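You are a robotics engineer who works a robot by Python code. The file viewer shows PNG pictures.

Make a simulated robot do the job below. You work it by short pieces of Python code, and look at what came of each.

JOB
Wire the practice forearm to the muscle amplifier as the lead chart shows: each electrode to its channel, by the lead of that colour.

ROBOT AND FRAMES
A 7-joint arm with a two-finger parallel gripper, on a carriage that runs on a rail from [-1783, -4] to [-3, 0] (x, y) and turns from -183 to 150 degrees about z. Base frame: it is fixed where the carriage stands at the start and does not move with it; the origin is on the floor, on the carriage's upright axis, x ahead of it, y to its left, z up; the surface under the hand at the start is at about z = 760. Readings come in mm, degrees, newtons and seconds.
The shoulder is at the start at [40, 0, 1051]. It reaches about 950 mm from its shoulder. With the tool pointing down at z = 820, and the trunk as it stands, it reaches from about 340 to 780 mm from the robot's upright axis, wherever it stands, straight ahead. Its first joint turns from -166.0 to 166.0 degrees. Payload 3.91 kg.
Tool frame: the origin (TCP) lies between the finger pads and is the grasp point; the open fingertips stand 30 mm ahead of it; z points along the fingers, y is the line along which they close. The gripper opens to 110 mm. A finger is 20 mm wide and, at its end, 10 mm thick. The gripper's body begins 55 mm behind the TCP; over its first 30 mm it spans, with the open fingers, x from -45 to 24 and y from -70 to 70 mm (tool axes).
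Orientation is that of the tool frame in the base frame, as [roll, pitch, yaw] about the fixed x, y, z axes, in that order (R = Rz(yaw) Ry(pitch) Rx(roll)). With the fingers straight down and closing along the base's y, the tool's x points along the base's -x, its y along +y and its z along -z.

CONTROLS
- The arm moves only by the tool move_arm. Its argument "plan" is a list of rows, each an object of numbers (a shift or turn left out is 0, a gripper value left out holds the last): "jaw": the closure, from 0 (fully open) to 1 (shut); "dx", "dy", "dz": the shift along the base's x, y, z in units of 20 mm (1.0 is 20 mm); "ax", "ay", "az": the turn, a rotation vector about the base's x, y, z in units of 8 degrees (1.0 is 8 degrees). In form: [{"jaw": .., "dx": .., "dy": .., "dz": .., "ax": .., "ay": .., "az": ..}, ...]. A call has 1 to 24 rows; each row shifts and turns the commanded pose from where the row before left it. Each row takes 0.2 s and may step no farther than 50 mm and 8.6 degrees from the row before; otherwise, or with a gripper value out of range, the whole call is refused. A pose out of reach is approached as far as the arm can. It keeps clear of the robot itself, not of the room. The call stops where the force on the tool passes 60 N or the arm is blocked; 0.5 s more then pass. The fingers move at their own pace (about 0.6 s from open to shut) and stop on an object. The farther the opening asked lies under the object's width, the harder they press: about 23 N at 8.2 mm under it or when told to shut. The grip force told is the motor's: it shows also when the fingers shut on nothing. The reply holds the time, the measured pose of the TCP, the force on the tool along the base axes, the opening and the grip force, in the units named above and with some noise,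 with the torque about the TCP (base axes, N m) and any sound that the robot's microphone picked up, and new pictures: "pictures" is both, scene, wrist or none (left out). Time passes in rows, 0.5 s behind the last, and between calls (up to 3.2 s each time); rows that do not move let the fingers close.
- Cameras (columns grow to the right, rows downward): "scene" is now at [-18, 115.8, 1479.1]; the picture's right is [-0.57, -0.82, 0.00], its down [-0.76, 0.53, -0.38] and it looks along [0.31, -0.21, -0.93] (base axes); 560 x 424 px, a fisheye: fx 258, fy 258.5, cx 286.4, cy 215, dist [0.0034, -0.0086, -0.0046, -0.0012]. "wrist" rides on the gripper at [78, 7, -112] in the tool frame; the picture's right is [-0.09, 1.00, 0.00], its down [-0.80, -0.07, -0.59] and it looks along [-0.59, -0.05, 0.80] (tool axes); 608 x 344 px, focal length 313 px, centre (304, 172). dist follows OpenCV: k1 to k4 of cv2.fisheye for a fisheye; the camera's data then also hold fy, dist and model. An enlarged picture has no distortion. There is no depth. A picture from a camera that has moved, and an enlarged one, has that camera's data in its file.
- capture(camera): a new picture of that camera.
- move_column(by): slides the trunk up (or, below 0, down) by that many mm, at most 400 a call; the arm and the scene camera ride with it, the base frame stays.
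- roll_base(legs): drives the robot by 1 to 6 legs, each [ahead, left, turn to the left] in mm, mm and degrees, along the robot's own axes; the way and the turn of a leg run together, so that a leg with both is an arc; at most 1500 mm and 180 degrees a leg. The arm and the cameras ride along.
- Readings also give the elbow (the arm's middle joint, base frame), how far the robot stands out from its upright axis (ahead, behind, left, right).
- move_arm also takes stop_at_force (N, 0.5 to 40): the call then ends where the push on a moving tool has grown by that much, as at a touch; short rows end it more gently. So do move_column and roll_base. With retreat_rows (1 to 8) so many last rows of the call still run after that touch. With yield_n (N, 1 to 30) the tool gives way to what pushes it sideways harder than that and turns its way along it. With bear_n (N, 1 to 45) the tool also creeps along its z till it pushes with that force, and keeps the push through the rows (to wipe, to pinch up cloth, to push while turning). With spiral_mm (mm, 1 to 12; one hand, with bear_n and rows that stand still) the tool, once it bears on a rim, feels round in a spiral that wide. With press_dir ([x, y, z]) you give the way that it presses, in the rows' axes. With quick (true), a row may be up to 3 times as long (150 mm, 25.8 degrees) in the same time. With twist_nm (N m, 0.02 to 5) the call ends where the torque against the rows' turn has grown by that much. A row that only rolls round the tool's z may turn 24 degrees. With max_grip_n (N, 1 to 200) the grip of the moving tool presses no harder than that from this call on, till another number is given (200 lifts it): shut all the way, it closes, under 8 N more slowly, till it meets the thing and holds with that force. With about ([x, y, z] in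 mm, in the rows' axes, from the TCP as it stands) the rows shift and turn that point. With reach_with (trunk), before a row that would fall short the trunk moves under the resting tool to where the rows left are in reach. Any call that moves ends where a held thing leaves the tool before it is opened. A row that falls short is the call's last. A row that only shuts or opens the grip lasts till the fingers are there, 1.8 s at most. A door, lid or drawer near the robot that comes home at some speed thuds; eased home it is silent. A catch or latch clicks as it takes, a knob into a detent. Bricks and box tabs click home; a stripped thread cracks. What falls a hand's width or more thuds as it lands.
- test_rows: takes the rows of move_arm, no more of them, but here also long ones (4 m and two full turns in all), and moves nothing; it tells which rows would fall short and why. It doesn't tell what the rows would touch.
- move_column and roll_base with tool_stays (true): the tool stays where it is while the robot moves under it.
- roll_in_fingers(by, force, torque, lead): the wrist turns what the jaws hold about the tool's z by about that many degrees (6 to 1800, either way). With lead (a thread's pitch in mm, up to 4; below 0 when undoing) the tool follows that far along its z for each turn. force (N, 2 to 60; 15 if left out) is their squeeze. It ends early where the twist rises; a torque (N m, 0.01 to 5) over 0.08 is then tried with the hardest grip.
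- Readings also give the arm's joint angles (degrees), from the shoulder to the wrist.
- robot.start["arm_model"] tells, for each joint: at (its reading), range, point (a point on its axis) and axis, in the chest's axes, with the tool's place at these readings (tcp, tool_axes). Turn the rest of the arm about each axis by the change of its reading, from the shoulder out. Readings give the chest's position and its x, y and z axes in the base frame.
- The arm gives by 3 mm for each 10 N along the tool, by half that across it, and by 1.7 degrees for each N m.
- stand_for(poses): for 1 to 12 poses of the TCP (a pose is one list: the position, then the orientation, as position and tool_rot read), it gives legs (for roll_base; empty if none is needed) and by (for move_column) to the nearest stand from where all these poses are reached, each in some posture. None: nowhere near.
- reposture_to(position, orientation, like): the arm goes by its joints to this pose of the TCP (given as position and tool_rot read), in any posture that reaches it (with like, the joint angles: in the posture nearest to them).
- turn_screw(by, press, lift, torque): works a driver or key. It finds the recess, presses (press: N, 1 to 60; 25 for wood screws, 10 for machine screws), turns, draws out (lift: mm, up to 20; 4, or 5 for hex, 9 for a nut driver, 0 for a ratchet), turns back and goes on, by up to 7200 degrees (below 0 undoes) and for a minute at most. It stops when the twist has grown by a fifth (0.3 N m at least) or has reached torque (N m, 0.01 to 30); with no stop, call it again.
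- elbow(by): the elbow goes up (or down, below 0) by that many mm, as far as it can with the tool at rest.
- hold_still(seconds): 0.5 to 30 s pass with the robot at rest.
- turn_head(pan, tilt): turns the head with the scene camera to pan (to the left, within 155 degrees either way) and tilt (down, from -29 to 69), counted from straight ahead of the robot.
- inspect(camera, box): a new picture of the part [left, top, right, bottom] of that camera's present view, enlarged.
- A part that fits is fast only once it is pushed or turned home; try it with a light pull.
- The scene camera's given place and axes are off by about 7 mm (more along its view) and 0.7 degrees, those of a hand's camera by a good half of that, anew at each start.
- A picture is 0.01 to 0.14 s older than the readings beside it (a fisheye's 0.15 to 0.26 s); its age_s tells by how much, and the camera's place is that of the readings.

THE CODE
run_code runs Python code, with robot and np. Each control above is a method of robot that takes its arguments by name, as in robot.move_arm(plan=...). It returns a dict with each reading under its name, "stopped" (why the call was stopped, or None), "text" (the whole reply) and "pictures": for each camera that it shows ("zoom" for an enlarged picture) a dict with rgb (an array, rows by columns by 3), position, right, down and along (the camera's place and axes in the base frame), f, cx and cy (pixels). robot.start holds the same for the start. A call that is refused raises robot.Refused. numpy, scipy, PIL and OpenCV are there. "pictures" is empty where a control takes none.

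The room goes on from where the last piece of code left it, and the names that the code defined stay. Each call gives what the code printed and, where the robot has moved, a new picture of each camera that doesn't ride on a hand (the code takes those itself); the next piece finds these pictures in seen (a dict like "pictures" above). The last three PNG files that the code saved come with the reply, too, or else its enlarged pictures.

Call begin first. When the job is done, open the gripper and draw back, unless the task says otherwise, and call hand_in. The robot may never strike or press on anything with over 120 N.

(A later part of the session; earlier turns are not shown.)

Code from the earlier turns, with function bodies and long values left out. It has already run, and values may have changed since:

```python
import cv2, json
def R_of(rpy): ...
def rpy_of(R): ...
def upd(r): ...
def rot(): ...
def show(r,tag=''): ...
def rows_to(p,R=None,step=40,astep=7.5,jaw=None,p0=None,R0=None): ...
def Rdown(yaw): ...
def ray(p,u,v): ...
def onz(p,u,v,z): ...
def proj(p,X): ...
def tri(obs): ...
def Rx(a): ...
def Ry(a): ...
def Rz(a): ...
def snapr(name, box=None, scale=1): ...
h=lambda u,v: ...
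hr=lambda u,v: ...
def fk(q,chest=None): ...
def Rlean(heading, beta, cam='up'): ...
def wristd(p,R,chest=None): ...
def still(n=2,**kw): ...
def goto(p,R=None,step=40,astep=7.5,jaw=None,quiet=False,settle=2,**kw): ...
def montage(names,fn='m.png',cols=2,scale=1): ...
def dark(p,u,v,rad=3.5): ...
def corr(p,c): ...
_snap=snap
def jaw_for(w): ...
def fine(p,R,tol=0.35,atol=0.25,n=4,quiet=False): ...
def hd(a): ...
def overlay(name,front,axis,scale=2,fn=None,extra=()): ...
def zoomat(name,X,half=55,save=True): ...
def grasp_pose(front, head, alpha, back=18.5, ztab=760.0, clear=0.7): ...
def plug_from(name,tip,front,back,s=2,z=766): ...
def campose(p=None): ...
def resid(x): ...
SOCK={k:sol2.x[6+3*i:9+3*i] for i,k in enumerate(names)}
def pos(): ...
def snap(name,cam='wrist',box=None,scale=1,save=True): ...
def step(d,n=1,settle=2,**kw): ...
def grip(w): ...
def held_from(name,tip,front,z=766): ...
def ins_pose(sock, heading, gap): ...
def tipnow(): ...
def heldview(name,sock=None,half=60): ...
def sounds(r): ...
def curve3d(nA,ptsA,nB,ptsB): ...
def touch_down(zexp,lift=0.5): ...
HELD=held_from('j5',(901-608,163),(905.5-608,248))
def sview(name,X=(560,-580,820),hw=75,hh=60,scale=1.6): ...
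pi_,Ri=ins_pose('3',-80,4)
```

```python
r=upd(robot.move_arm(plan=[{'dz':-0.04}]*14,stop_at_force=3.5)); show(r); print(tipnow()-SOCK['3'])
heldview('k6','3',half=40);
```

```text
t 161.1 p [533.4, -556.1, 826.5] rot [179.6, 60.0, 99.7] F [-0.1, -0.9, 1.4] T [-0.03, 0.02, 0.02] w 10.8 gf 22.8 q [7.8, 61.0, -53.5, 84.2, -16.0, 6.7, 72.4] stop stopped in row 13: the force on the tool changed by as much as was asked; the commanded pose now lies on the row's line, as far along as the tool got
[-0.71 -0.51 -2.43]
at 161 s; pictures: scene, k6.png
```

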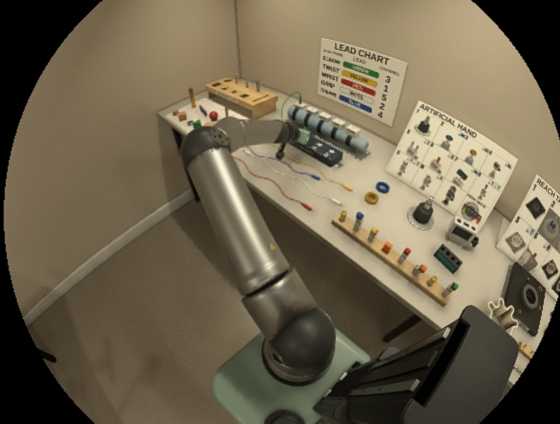

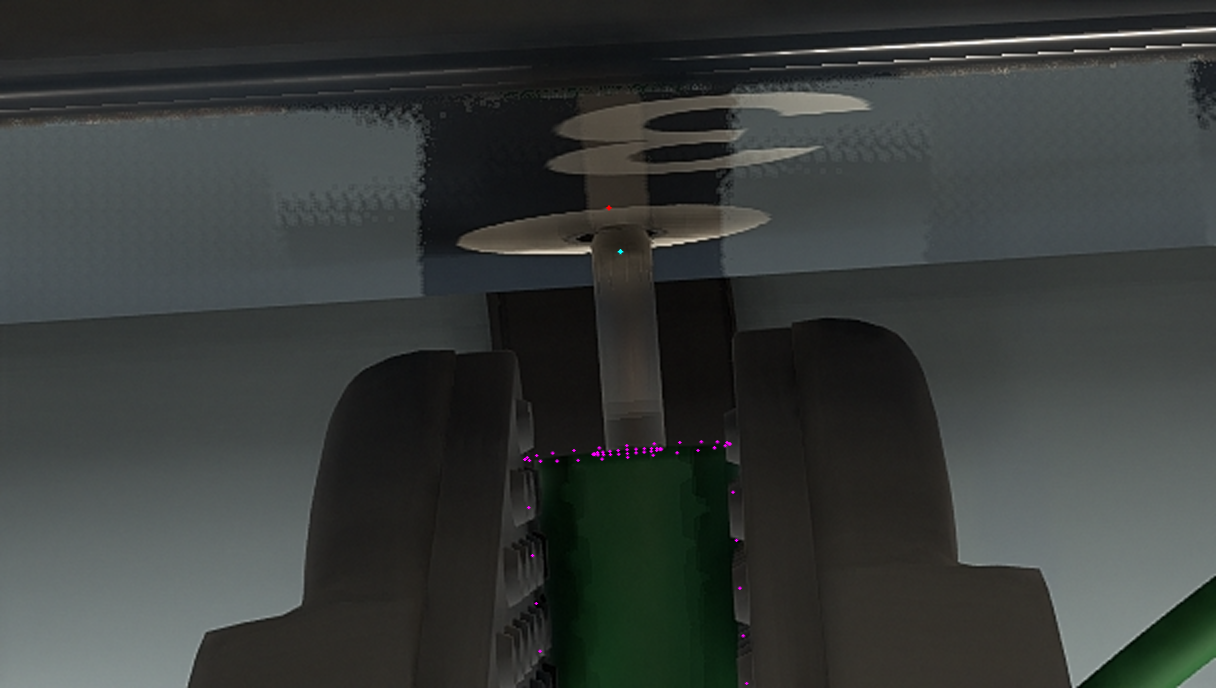

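```python
for i in range(2):
    r=upd(robot.move_arm(plan=[{'dz':-0.025}]*7+[{'dx':0.0}]*2,stop_at_force=11)); show(r); print(sounds(r),tipnow()-SOCK['3'])
    if r['stopped']: break
heldview('k7','3',half=40);
```

```text
t 163.1 p [533.2, -555.9, 826.1] rot [179.4, 60.0, 99.6] F [0.3, -4.1, 7.8] T [-0.31, -0.06, -0.06] w 10.8 gf 22.9 q [7.7, 61.2, -53.8, 84.2, -15.8, 6.4, 72.5] stop None
['mean force: [1.48, -3.36, 7.94]'] [-0.52 -0.86 -2.4 ]
 t 165.1 p [533.8, -556.1, 819.1] rot [179.7, 59.7, 99.6] F [-0.1, -5.0, 3.8] T [-0.21, 0.03, -0.03] w 10.8 gf 23.1 q [8.0, 61.6, -53.4, 84.0, -15.7, 6.4, 72.5] stop None
['mean force: [0.39, -4.46, 2.33]'] [-0.49 -1.   -9.07]
at 165 s; pictures: scene, k7.png
```

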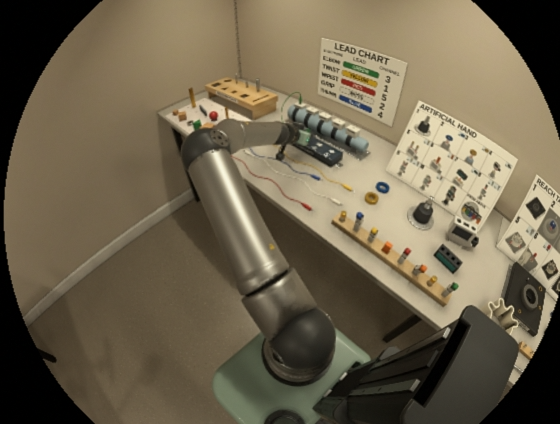

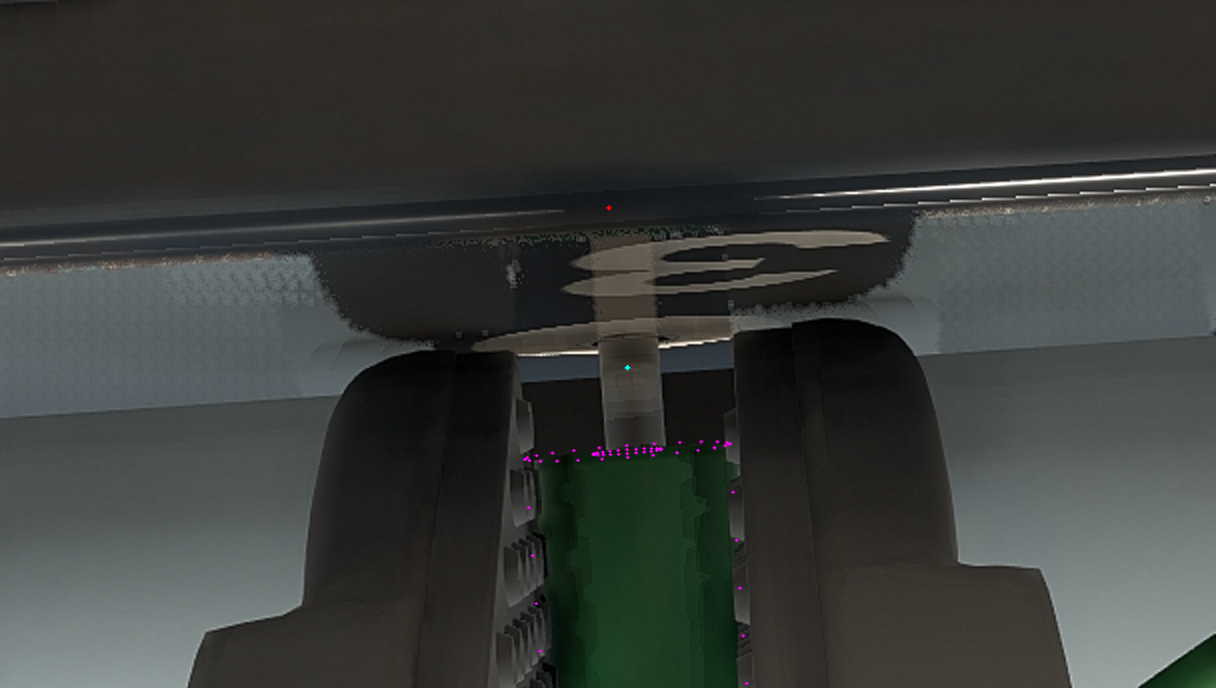

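```python
r=step([0,-0.8,0.4]); print(sounds(r))
grip(17)
r=step([0,0,11.5],6); show(r)
heldview('k8','3',half=50)
r=grip(0); print(sounds(r))
heldview('k9','3',half=50);
```

```text
['mean force: [0.07, -4.16, 2.03]']
grip t 167.2 p [533.7, -556.2, 819.1] rot [179.7, 59.7, 99.6] F [-0.9, 0.2, 0.4] T [0.01, -0.02, 0.04] w 16.9 gf 0.1 q [8.0, 61.6, -53.4, 84.0, -15.6, 6.4, 72.5] stop None
 t 168.9 p [535.0, -555.7, 830.0] rot [179.7, 59.7, 99.7] F [-0.2, 0.0, 1.1] T [-0.03, 0.02, -0.03] w 16.9 gf 0.0 q [7.9, 60.3, -53.3, 84.1, -15.9, 7.1, 71.7] stop None
grip t 169.9 p [534.8, -555.8, 830.0] rot [179.8, 59.7, 99.7] F [0.0, 0.1, 0.5] T [0.01, 0.05, 0.01] w 10.8 gf 23.1 q [7.9, 60.3, -53.3, 84.1, -16.0, 7.2, 71.7] stop None
['mean force: [-0.38, -0.14, 0.16]']
at 170 s; pictures: scene, k8.png, k9.png
```

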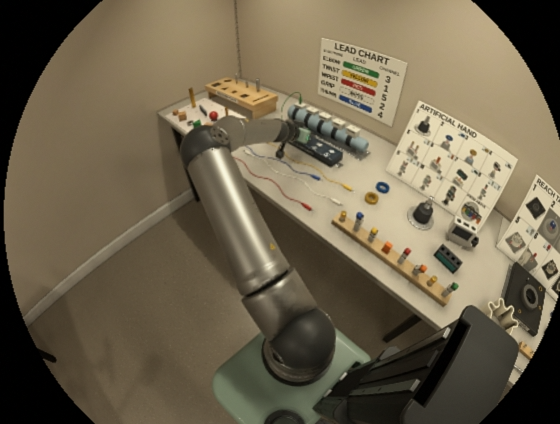

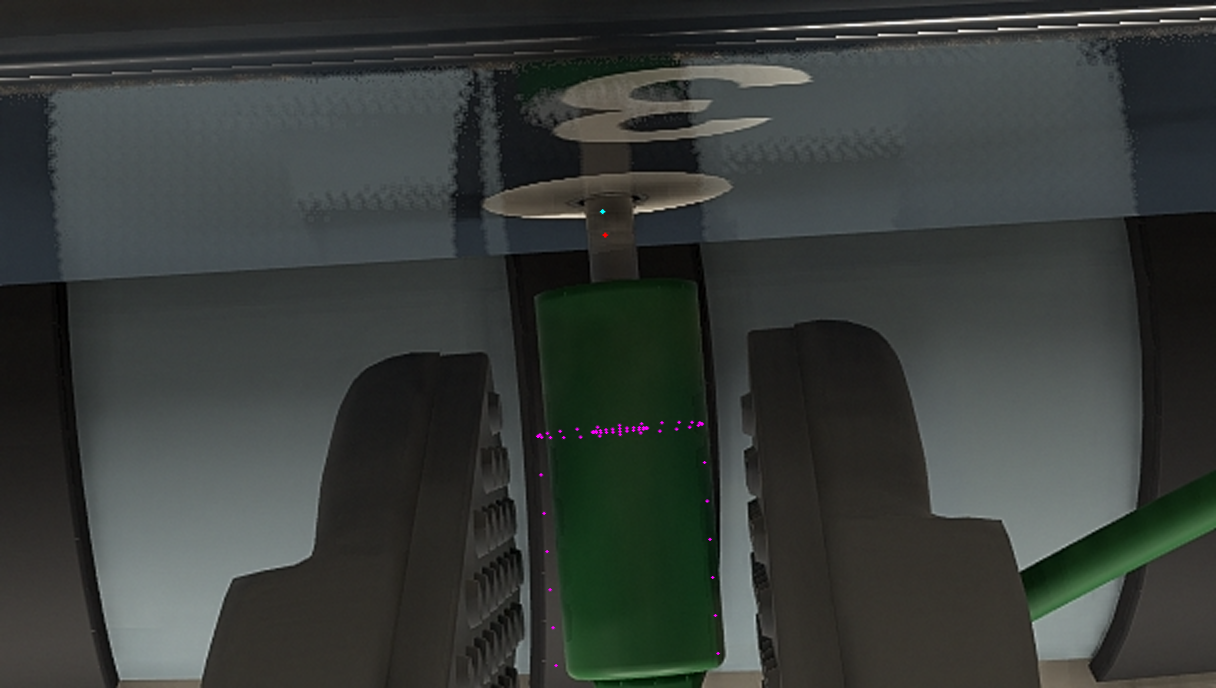

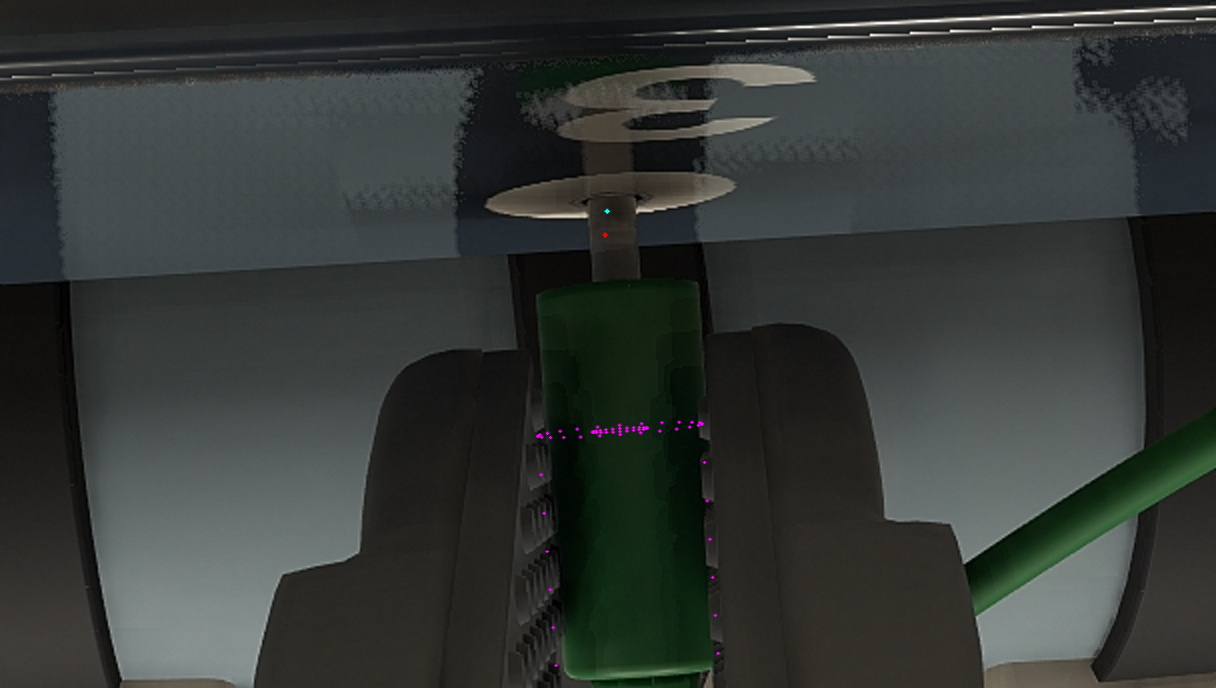

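```python
def push_home(maxd=14,F=12):
    z0=pos()[2]; d=0; snapd=False
    while d<maxd:
        r=upd(robot.move_arm(plan=[{'dz':-0.025}]*8+[{'dx':0.0}]*2,stop_at_force=F)); d+=4
        s=sounds(r); snapd|=any('snap' in x for x in s)
        print('  push',round(pos()[2]-z0,1),r['ft_force'],s,bool(r['stopped']))
        if r['stopped'] or r['ft_force'][2]>F-2: break
    return snapd
def pull_test(d=1.6):
    # unload, then pull lightly
    r=still(3); f=np.array(r['ft_force']); z0=pos()[2]
    for i in range(10):
        r=step([0,0,0.6],2,settle=3); mf=[x for x in sounds(r)]
        fz=float(mf[0].split(',')[-1].strip(' ]')) if mf and mf[0].startswith('mean') else r['ft_force'][2]
        print('  pull',round(pos()[2]-z0,1),mf)
        if fz<-2.0: break
print(push_home(12))
heldview('k10','3',half=50)
pull_test()
heldview('k11','3',half=50);
```

```text
push -1.8 [-1.4, 0.7, 5.6] ['mean force: [-1.89, 2.12, 5.59]'] False
  push -4.1 [0.7, 0.5, 7.3] ['mean force: [-0.18, 0.0, 6.65]'] False
  push -7.0 [-1.9, 1.8, 10.8] ['mean force: [-1.96, 2.03, 10.17]', 'heard: snap'] False
True
  pull -0.1 ['mean force: [-1.11, -1.52, 9.88]']
  pull 0.1 ['mean force: [-2.55, 0.3, 8.26]']
  pull -0.1 ['mean force: [-0.85, -1.37, 6.23]']
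  pull -0.1 ['mean force: [-0.24, -0.34, 6.94]']
  pull 0.0 ['mean force: [0.1, 0.03, 4.62]']
  pull 0.4 ['mean force: [-0.01, -0.22, 2.79]']
  pull 0.6 ['mean force: [-0.1, -0.68, 0.97]']
  pull 0.1 ['mean force: [1.19, 1.23, 0.12]']
  pull 0.9 ['mean force: [0.21, 0.35, -0.04]']
  pull 0.6 ['mean force: [-0.95, 1.03, -1.06]']
at 189 s; pictures: scene, k10.png, k11.png
```

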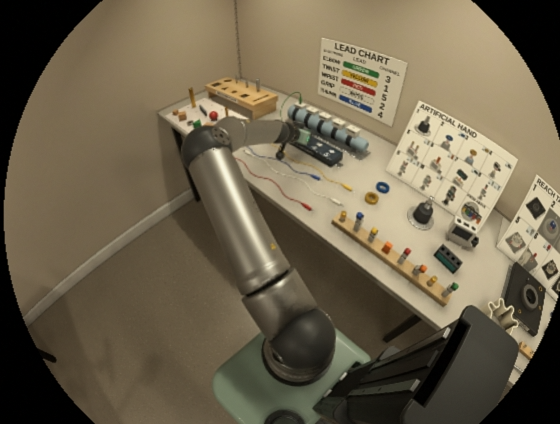

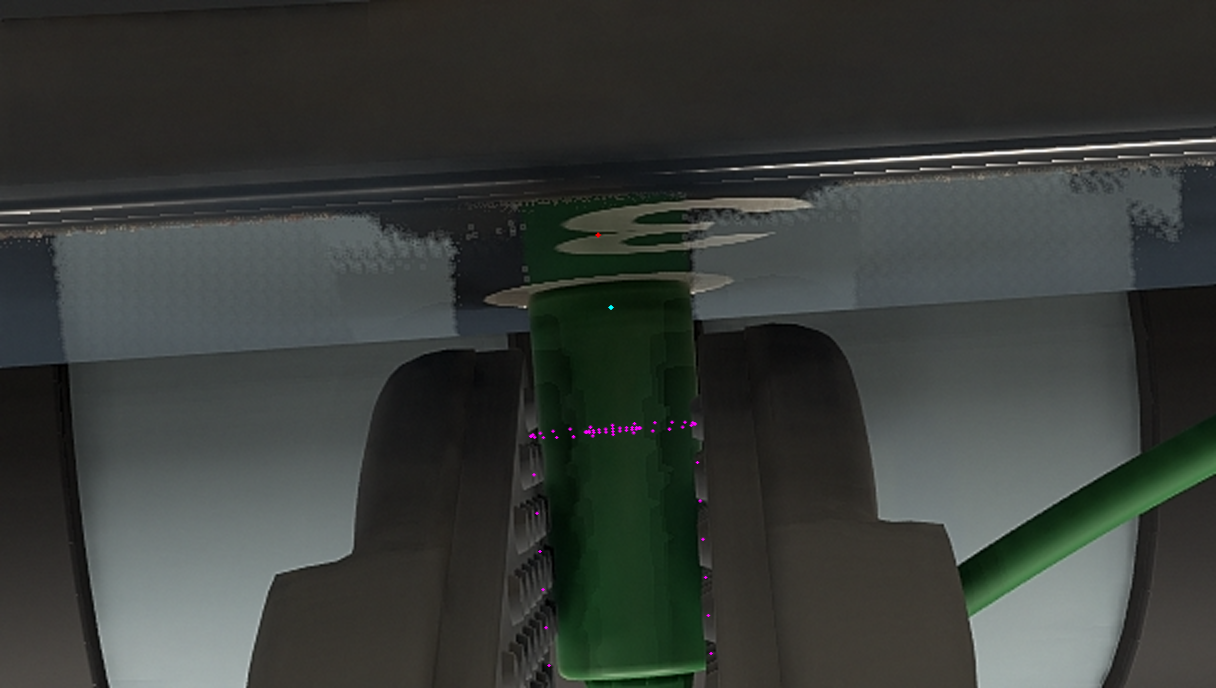

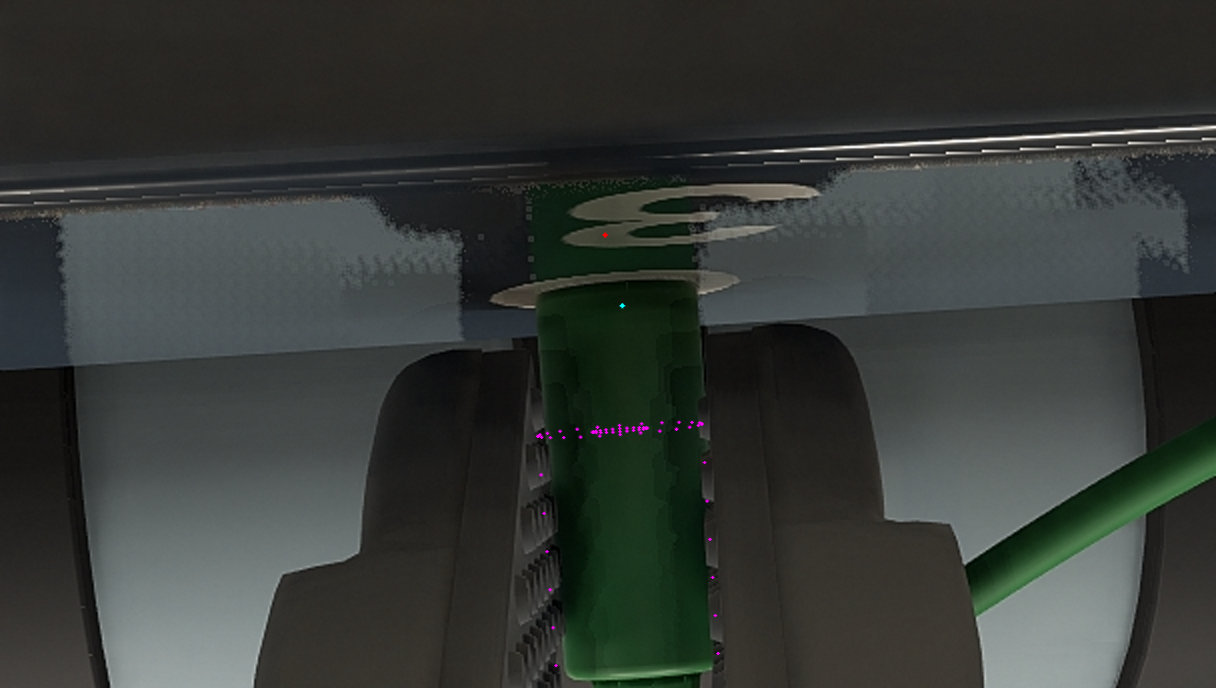

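```python
def meanF(r):
    for x in r['text'].split('\n'):
        if x.startswith('mean force'): return np.array(json.loads(x.split(':',1)[1]))
    return np.array(r['ft_force'])
def pull_test(target=-2.5):
    r=still(4); f=meanF(r); z0=pos()[2]; up=0; log=[]
    for i in range(7):
        d=float(np.clip((f[2]-target)/3.0,0.5,2.5))
        r=step([0,0,d],3,settle=4); f=meanF(r); up+=d; log.append((round(up,1),round(pos()[2]-z0,1),round(float(f[2]),1),[s for s in sounds(r) if 'heard' in s]))
        if f[2]<target+0.4 or pos()[2]-z0>2.5: break
    print('pull (asked, went, Fz):',log)
    r=step([0,0,-4.0],8,settle=4); print('re-press',meanF(r),[s for s in sounds(r) if 'heard' in s])
    r=step([0,0,2.0],3,settle=2)
def release(w=22,back=40,up=4):
    r=grip(w); zt=rot()[:,2]
    r=goto(pos()-back*zt+[0,0,up],rot(),step=8); print(sounds(r))
pull_test()
release()
r=goto([520,-520,950],Rlean(-70,22,'low'),step=15,astep=5)
snap('l1',scale=2); sview('s1');
```

```text
pull (asked, went, Fz): [(0.5, np.float64(0.2), -1.1, []), (1.0, np.float64(0.6), -0.8, []), (1.6, np.float64(1.6), -0.5, []), (2.3, np.float64(1.4), -0.9, []), (2.8, np.float64(1.5), -1.0, []), (3.3, np.float64(3.5), -1.5, [])]
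re-press [-0.12  0.41  4.37] []
grip t 203.7 p [534.1, -557.6, 826.7] rot [179.6, 59.7, 99.7] F [0.4, 0.0, 0.0] T [0.0, -0.03, 0.03] w 21.9 gf 0.1 q [7.9, 60.8, -53.3, 84.2, -15.4, 6.7, 71.6] stop None
 t 205.4 p [527.5, -521.1, 850.1] rot [179.5, 59.7, 99.7] F [0.1, 0.4, 0.6] T [0.03, 0.02, 0.01] w 21.9 gf 0.0 q [2.0, 57.0, -56.4, 90.4, -15.4, 6.8, 71.5] stop None
['mean force: [0.21, -0.09, -0.01]']
 t 207.5 p [519.8, -519.3, 950.9] rot [-179.8, 21.9, 110.4] F [-0.6, -0.2, -0.1] T [0.0, -0.01, 0.0] w 21.9 gf 0.0 q [39.3, 41.1, -10.1, 60.7, -2.6, 58.5, 24.8] stop None
at 208 s; pictures: scene, l1.png, s1.png
```

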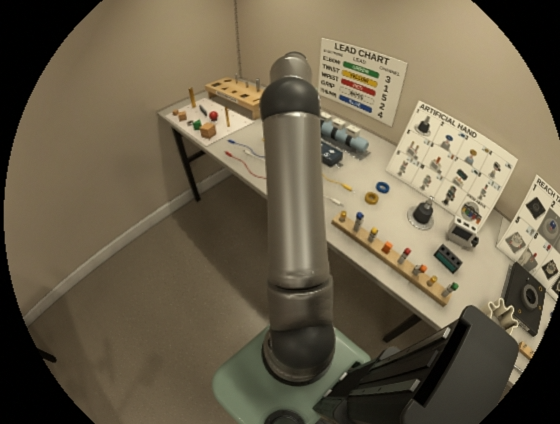

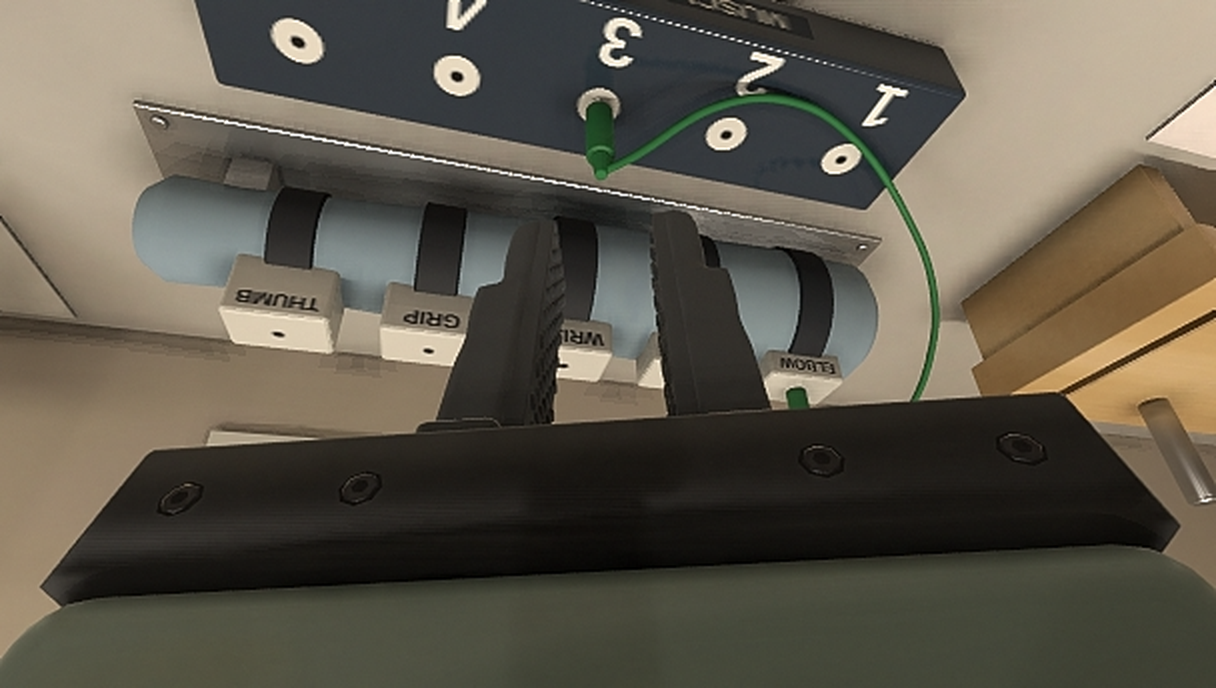

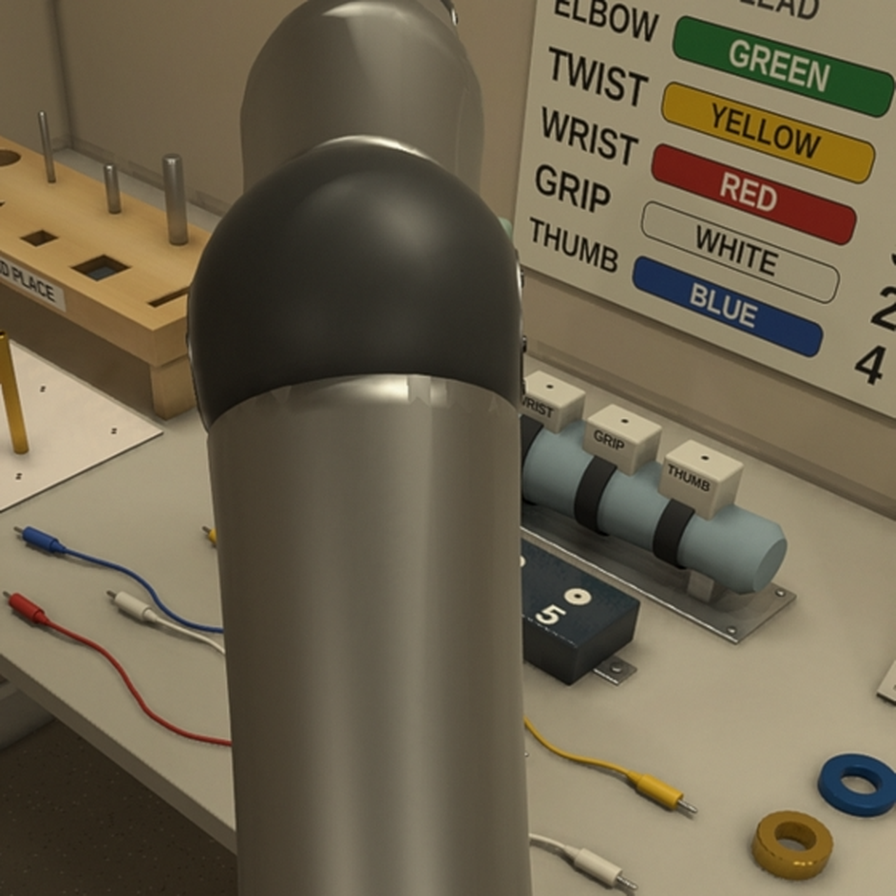

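```python
R3=Rlean(-80,60,'low')
r=goto([527,-515,862],R3,step=15,astep=5,jaw=jaw_for(30))
r=goto([529,-528,838],R3,step=8)
zoomat('l2',SOCK['3']+[0,0,12],half=35,save=False); overlay('l2',SOCK['3']+[0,0,-1],[0,0,-1]);
```

```text
t 209.8 p [528.3, -516.1, 860.6] rot [179.8, 60.0, 99.6] F [0.3, -0.3, 0.3] T [0.02, 0.01, 0.01] w 29.9 gf 0.0 q [0.9, 55.9, -56.8, 91.0, -18.9, 7.8, 74.5] stop None
 t 211.0 p [528.5, -528.4, 837.5] rot [180.0, 60.0, 99.7] F [0.7, 0.3, -0.1] T [-0.01, -0.01, -0.01] w 29.9 gf 0.0 q [2.9, 59.0, -56.1, 89.4, -17.9, 6.3, 75.1] stop None
at 211 s; pictures: scene, l2.png
```

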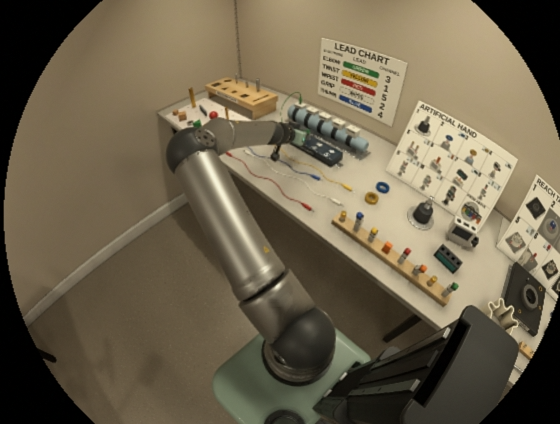

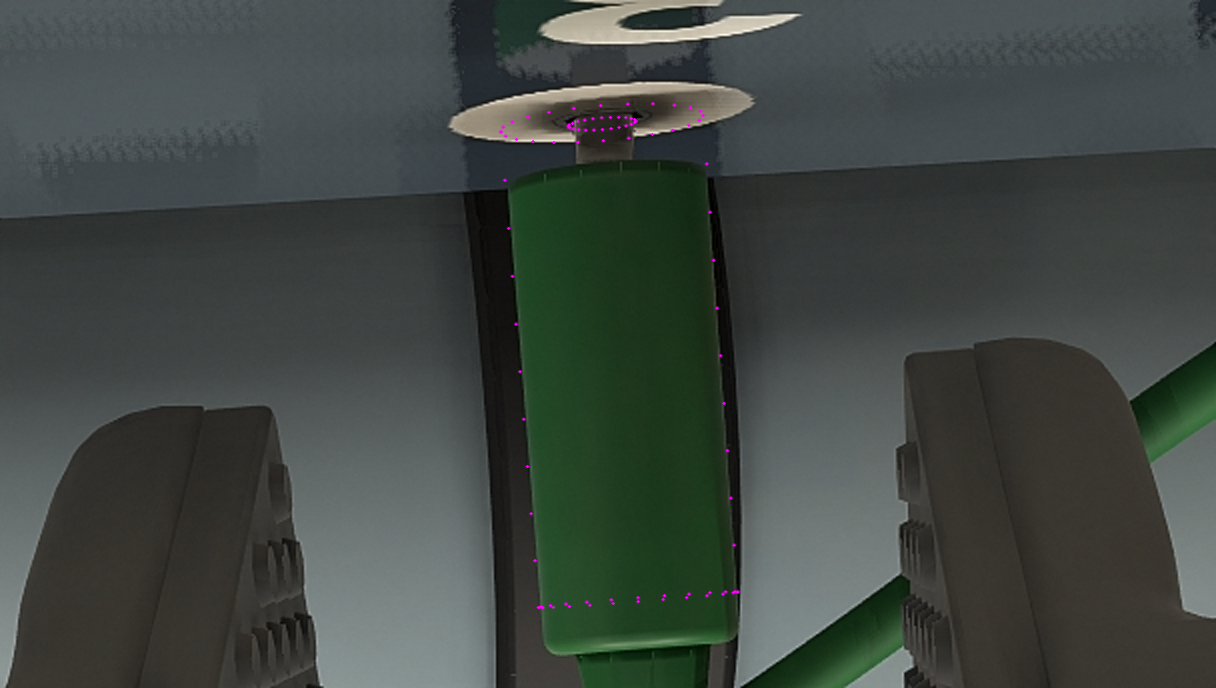

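```python
r=goto([533,-549,830],R3,step=6,jaw=jaw_for(22))
r=goto([534.4,-557.5,828],R3,step=4)
heldview('l3','3',half=45)
r=grip(0); print(meanF(r))
GB3=[234,60,374,139]
z0=pos()[2]
for i in range(14):
    r=step([0,0,-1.0],2,settle=4); f=meanF(r)
    print(i+1,round(pos()[2]-z0,1),f,[s for s in sounds(r) if 'heard' in s])
    if f[2]>17: break
heldview('l4','3',half=45);
```

```text
t 212.4 p [533.9, -548.9, 831.3] rot [179.9, 60.0, 100.1] F [0.5, 0.7, -0.4] T [0.02, 0.0, -0.02] w 21.9 gf 0.0 q [6.7, 60.2, -54.0, 85.6, -17.9, 6.3, 74.0] stop None
 t 213.4 p [533.7, -557.4, 826.4] rot [179.9, 60.0, 100.1] F [-0.3, -0.2, -0.3] T [-0.02, 0.01, 0.0] w 21.9 gf 0.1 q [8.1, 60.9, -53.3, 84.1, -17.8, 6.5, 73.8] stop None
grip t 214.4 p [533.7, -557.4, 826.5] rot [179.9, 60.0, 100.1] F [0.3, -0.3, -0.9] T [-0.03, -0.01, 0.01] w 10.7 gf 23.7 q [8.1, 60.9, -53.3, 84.1, -17.8, 6.5, 73.8] stop None
[-0.01  0.24  0.28]
1 0.3 [1.15 1.29 2.45] []
2 0.4 [1.71 1.17 4.5 ] []
3 0.4 [1.43 1.27 4.56] []
4 -0.3 [1.69 1.7  6.31] []
5 -1.5 [0.46 2.94 6.36] []
6 -2.1 [-0.37  3.3   6.73] []
7 -2.9 [0.54 0.64 6.93] []
8 -3.9 [0.93 1.54 7.25] []
9 -4.2 [0.37 0.91 9.52] []
10 -4.0 [ 0.74  1.94 11.45] []
11 -4.4 [ 1.16  2.12 13.56] []
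12 -4.2 [-0.22  0.96 14.92] []
13 -4.4 [-0.01  1.1  16.6 ] []
14 -4.6 [-0.24  0.88 18.3 ] []
at 233 s; pictures: scene, l3.png, l4.png
```

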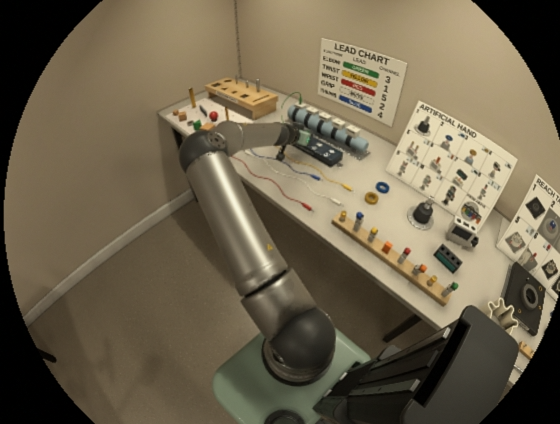

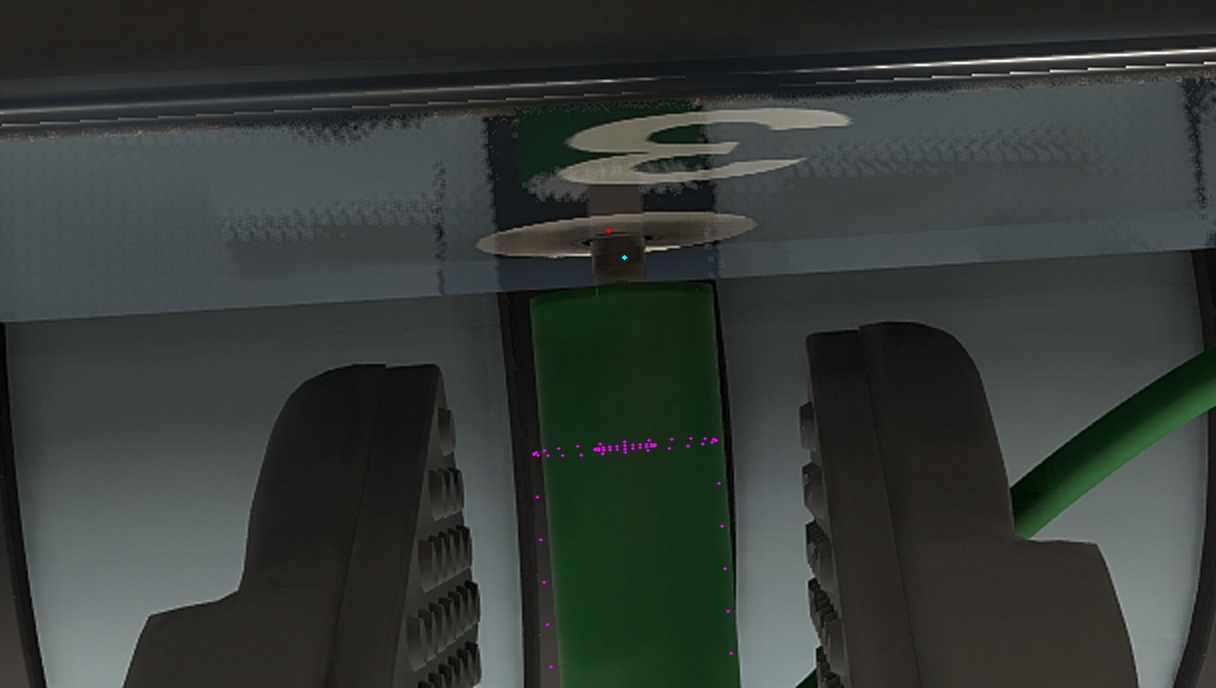

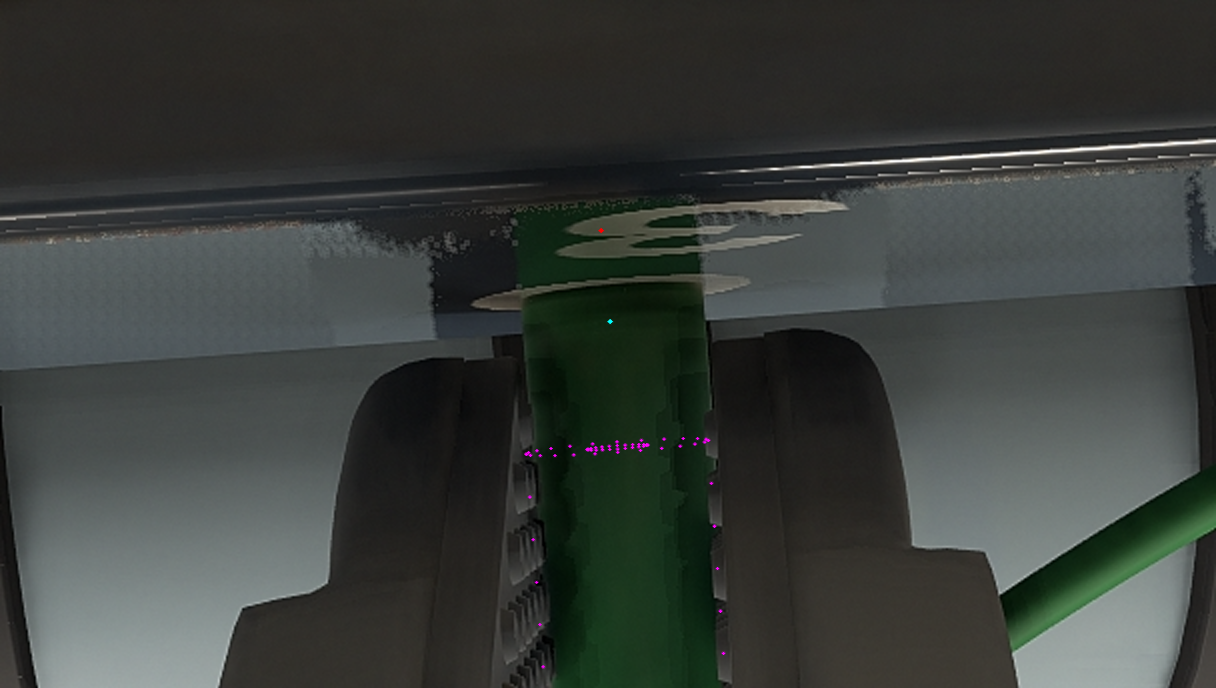

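```python
z0=pos()[2]; up=0
for d in [3,3,1.5,1,1,1,1,1,2,2,2,2]:
    r=step([0,0,d],3,settle=4); f=meanF(r); up+=d
    print(up,round(pos()[2]-z0,1),f,[s for s in sounds(r) if 'heard' in s])
    if pos()[2]-z0>7.5 or f[2]<-4: break
heldview('l5','3',half=45);
```

```text
3 0.6 [ 0.93  1.89 13.19] []
6 0.6 [0.95 0.05 7.72] []
7.5 0.6 [0.62 0.2  4.5 ] []
8.5 0.7 [0.76 0.32 2.38] []
9.5 0.4 [ 0.42 -0.13  2.58] []
10.5 1.2 [ 0.28 -0.16  0.14] []
11.5 1.7 [1.41 1.84 0.13] []
12.5 1.5 [2.92 0.   0.23] []
14.5 3.4 [ 2.46 -0.43 -1.53] []
16.5 5.4 [ 1.23  2.82 -0.95] []
18.5 9.2 [ 0.44  1.1  -1.3 ] []
at 249 s; pictures: scene, l5.png
```

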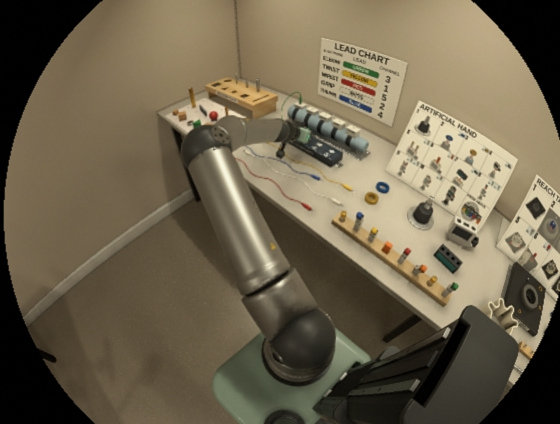

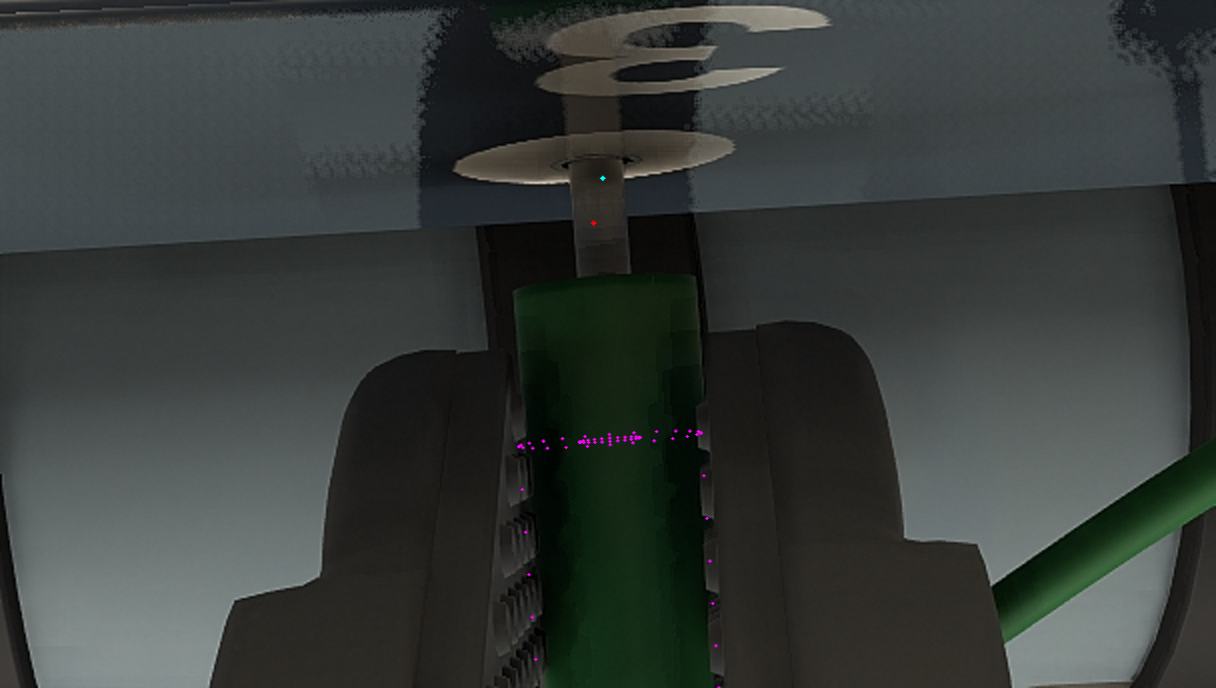

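```python
print(push_home(20,F=13))
r=still(4); print(meanF(r))
heldview('l6','3',half=45);
```

```text
push -2.4 [-0.5, -0.3, 5.0] ['mean force: [0.96, 0.33, 4.12]'] False
  push -4.2 [-0.1, -0.3, 8.3] ['mean force: [0.28, 0.46, 8.86]'] False
  push -8.6 [1.4, 1.5, 9.1] ['mean force: [1.02, 1.54, 8.91]'] False
  push -8.7 [1.7, -0.3, 13.8] ['mean force: [1.94, 0.22, 13.93]'] False
False
[ 2.06 -0.11 13.15]
at 259 s; pictures: scene, l6.png
```

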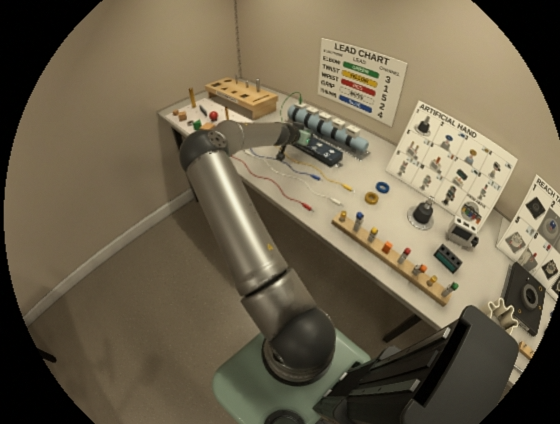

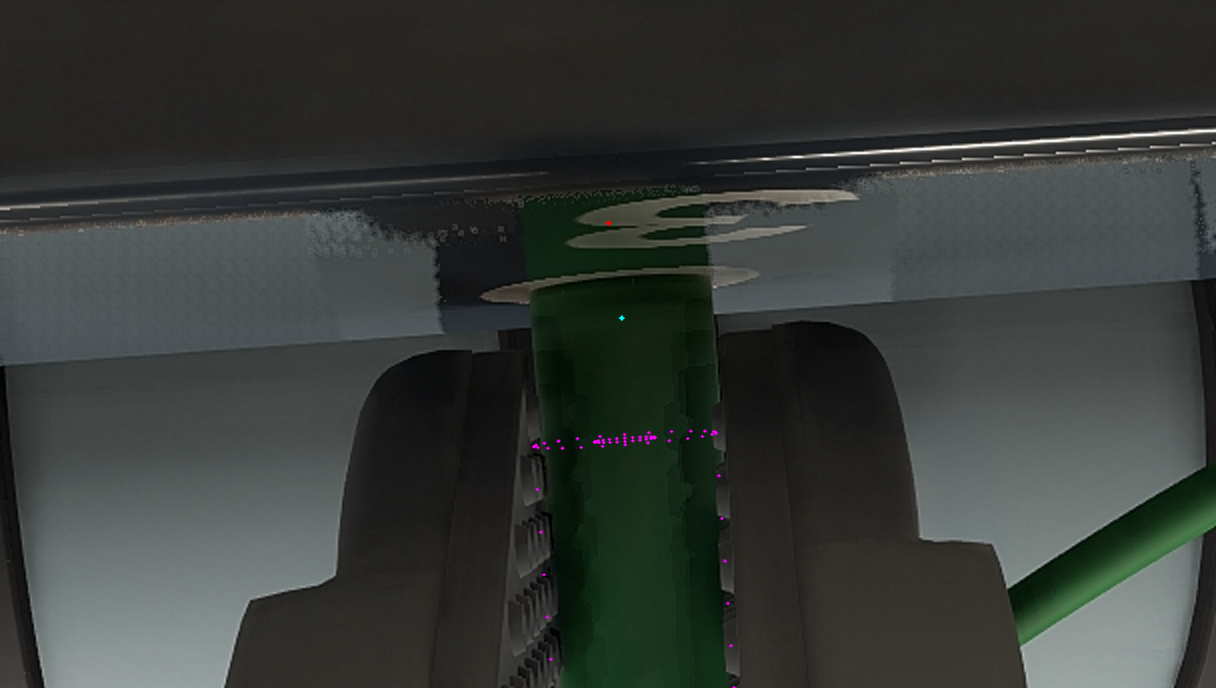

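```python
z0=pos()[2]
r=step([0,0,7],7); print(pos()[2]-z0,sounds(r))
r=step([0,0,9],9); print(pos()[2]-z0,sounds(r))
r=step([0,0,8],8); print(pos()[2]-z0,sounds(r))
heldview('l7','3',half=45)
r=upd(robot.move_arm(plan=[{'dz':-0.04}]*14,stop_at_force=3.5)); show(r); print(pos()[2]-z0)
heldview('l8','3',half=45);
```

```text
0.8400593945345918 ['mean force: [1.44, 0.94, 2.72]']
8.99680310716576 ['mean force: [-0.45, 1.47, -1.21]']
16.582642499053804 ['mean force: [-0.58, 0.2, -0.18]', 'heard: pop']
 t 268.2 p [533.4, -559.5, 831.8] rot [179.8, 60.1, 100.1] F [1.2, 1.3, 0.3] T [-0.01, -0.03, -0.03] w 10.7 gf 23.4 q [8.1, 60.3, -53.3, 84.0, -17.0, 6.8, 72.5] stop stopped in row 13: the force on the tool changed by as much as was asked; the commanded pose now lies on the row's line, as far along as the tool got
10.004940312326312
at 268 s; pictures: scene, l7.png, l8.png
```

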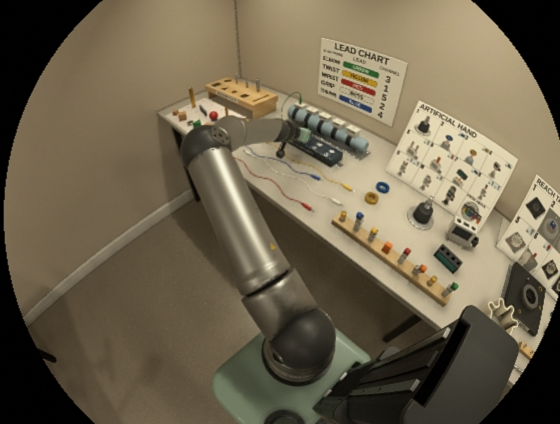

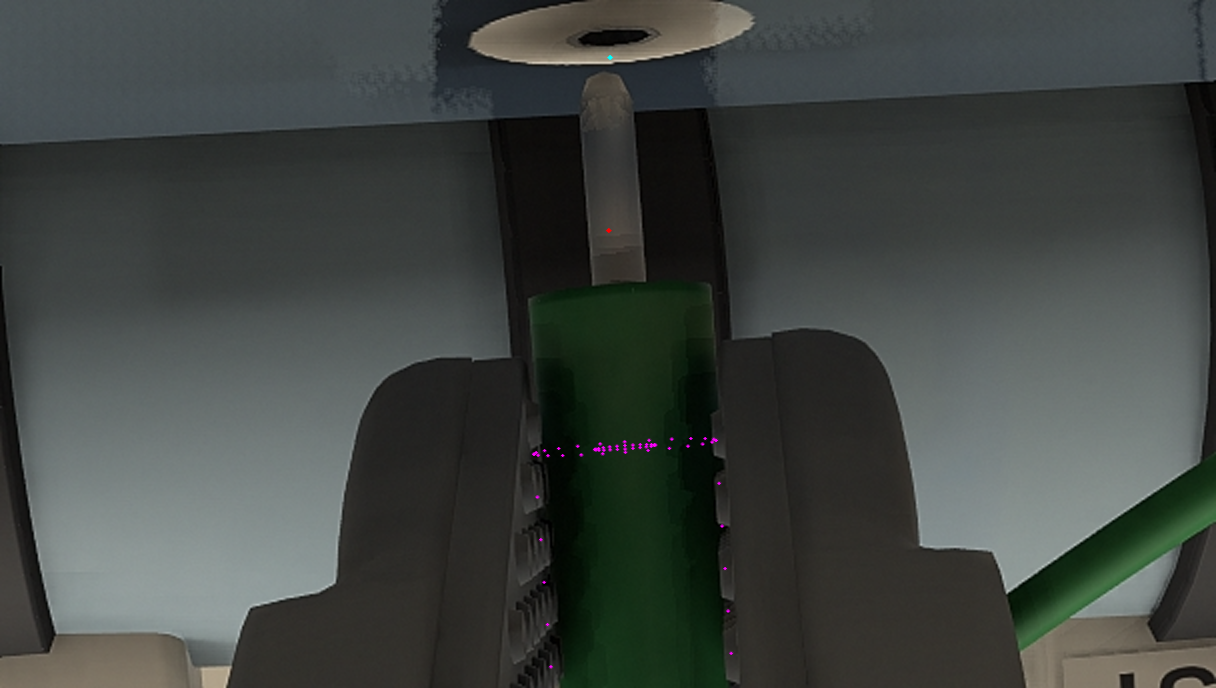

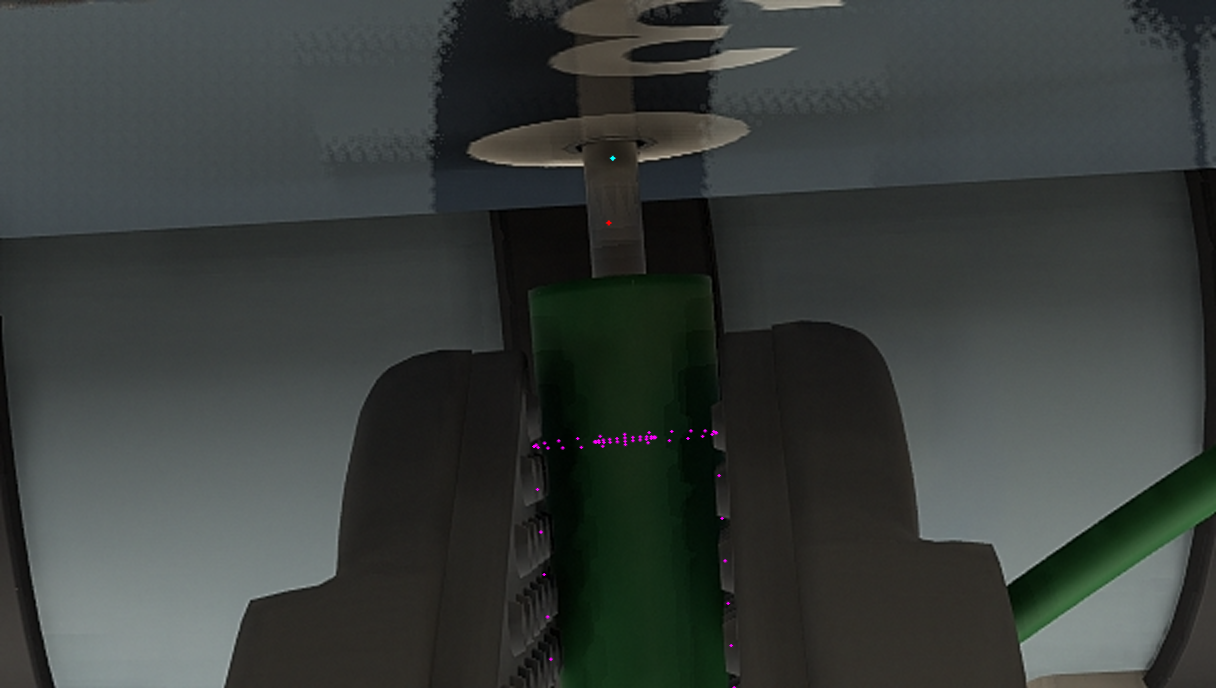

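```python
print(push_home(22,F=13))
def ease(F=5.0):
    f=meanF(still(4))
    if f[2]>F+1: r=step([0,0,(f[2]-F)/2.2],3,settle=3); f=meanF(r)
    print('eased to',f)
ease()
heldview('l9','3',half=45)
release(back=32,up=-4)
zoomat('l10',SOCK['3']+[0,0,12],half=35);
```

```text
push -2.4 [1.1, 0.0, 1.5] ['mean force: [0.2, -0.09, 3.66]'] False
  push -5.4 [0.7, 2.0, 8.4] ['mean force: [0.87, 1.13, 8.73]'] False
  push -8.7 [1.2, -0.1, 8.3] ['mean force: [0.8, 0.27, 6.57]', 'heard: snap'] False
  push -9.5 [0.6, 0.7, 13.1] ['mean force: [0.2, 0.52, 13.77]'] False
True
eased to [ 0.61 -0.18  6.93]
grip t 280.5 p [533.5, -558.1, 823.6] rot [179.9, 60.4, 100.4] F [-0.8, -0.2, 0.5] T [0.02, -0.04, -0.02] w 22.0 gf 0.1 q [7.5, 61.9, -54.3, 84.3, -16.2, 5.7, 73.2] stop None
 t 281.8 p [528.1, -530.3, 832.8] rot [179.6, 59.8, 100.1] F [0.2, 0.5, -0.6] T [-0.03, 0.03, 0.0] w 22.0 gf 0.1 q [3.4, 59.3, -55.8, 89.4, -15.9, 5.3, 73.1] stop None
['mean force: [-0.32, -0.18, 0.06]']
at 282 s; pictures: scene, l9.png, l10.png
```

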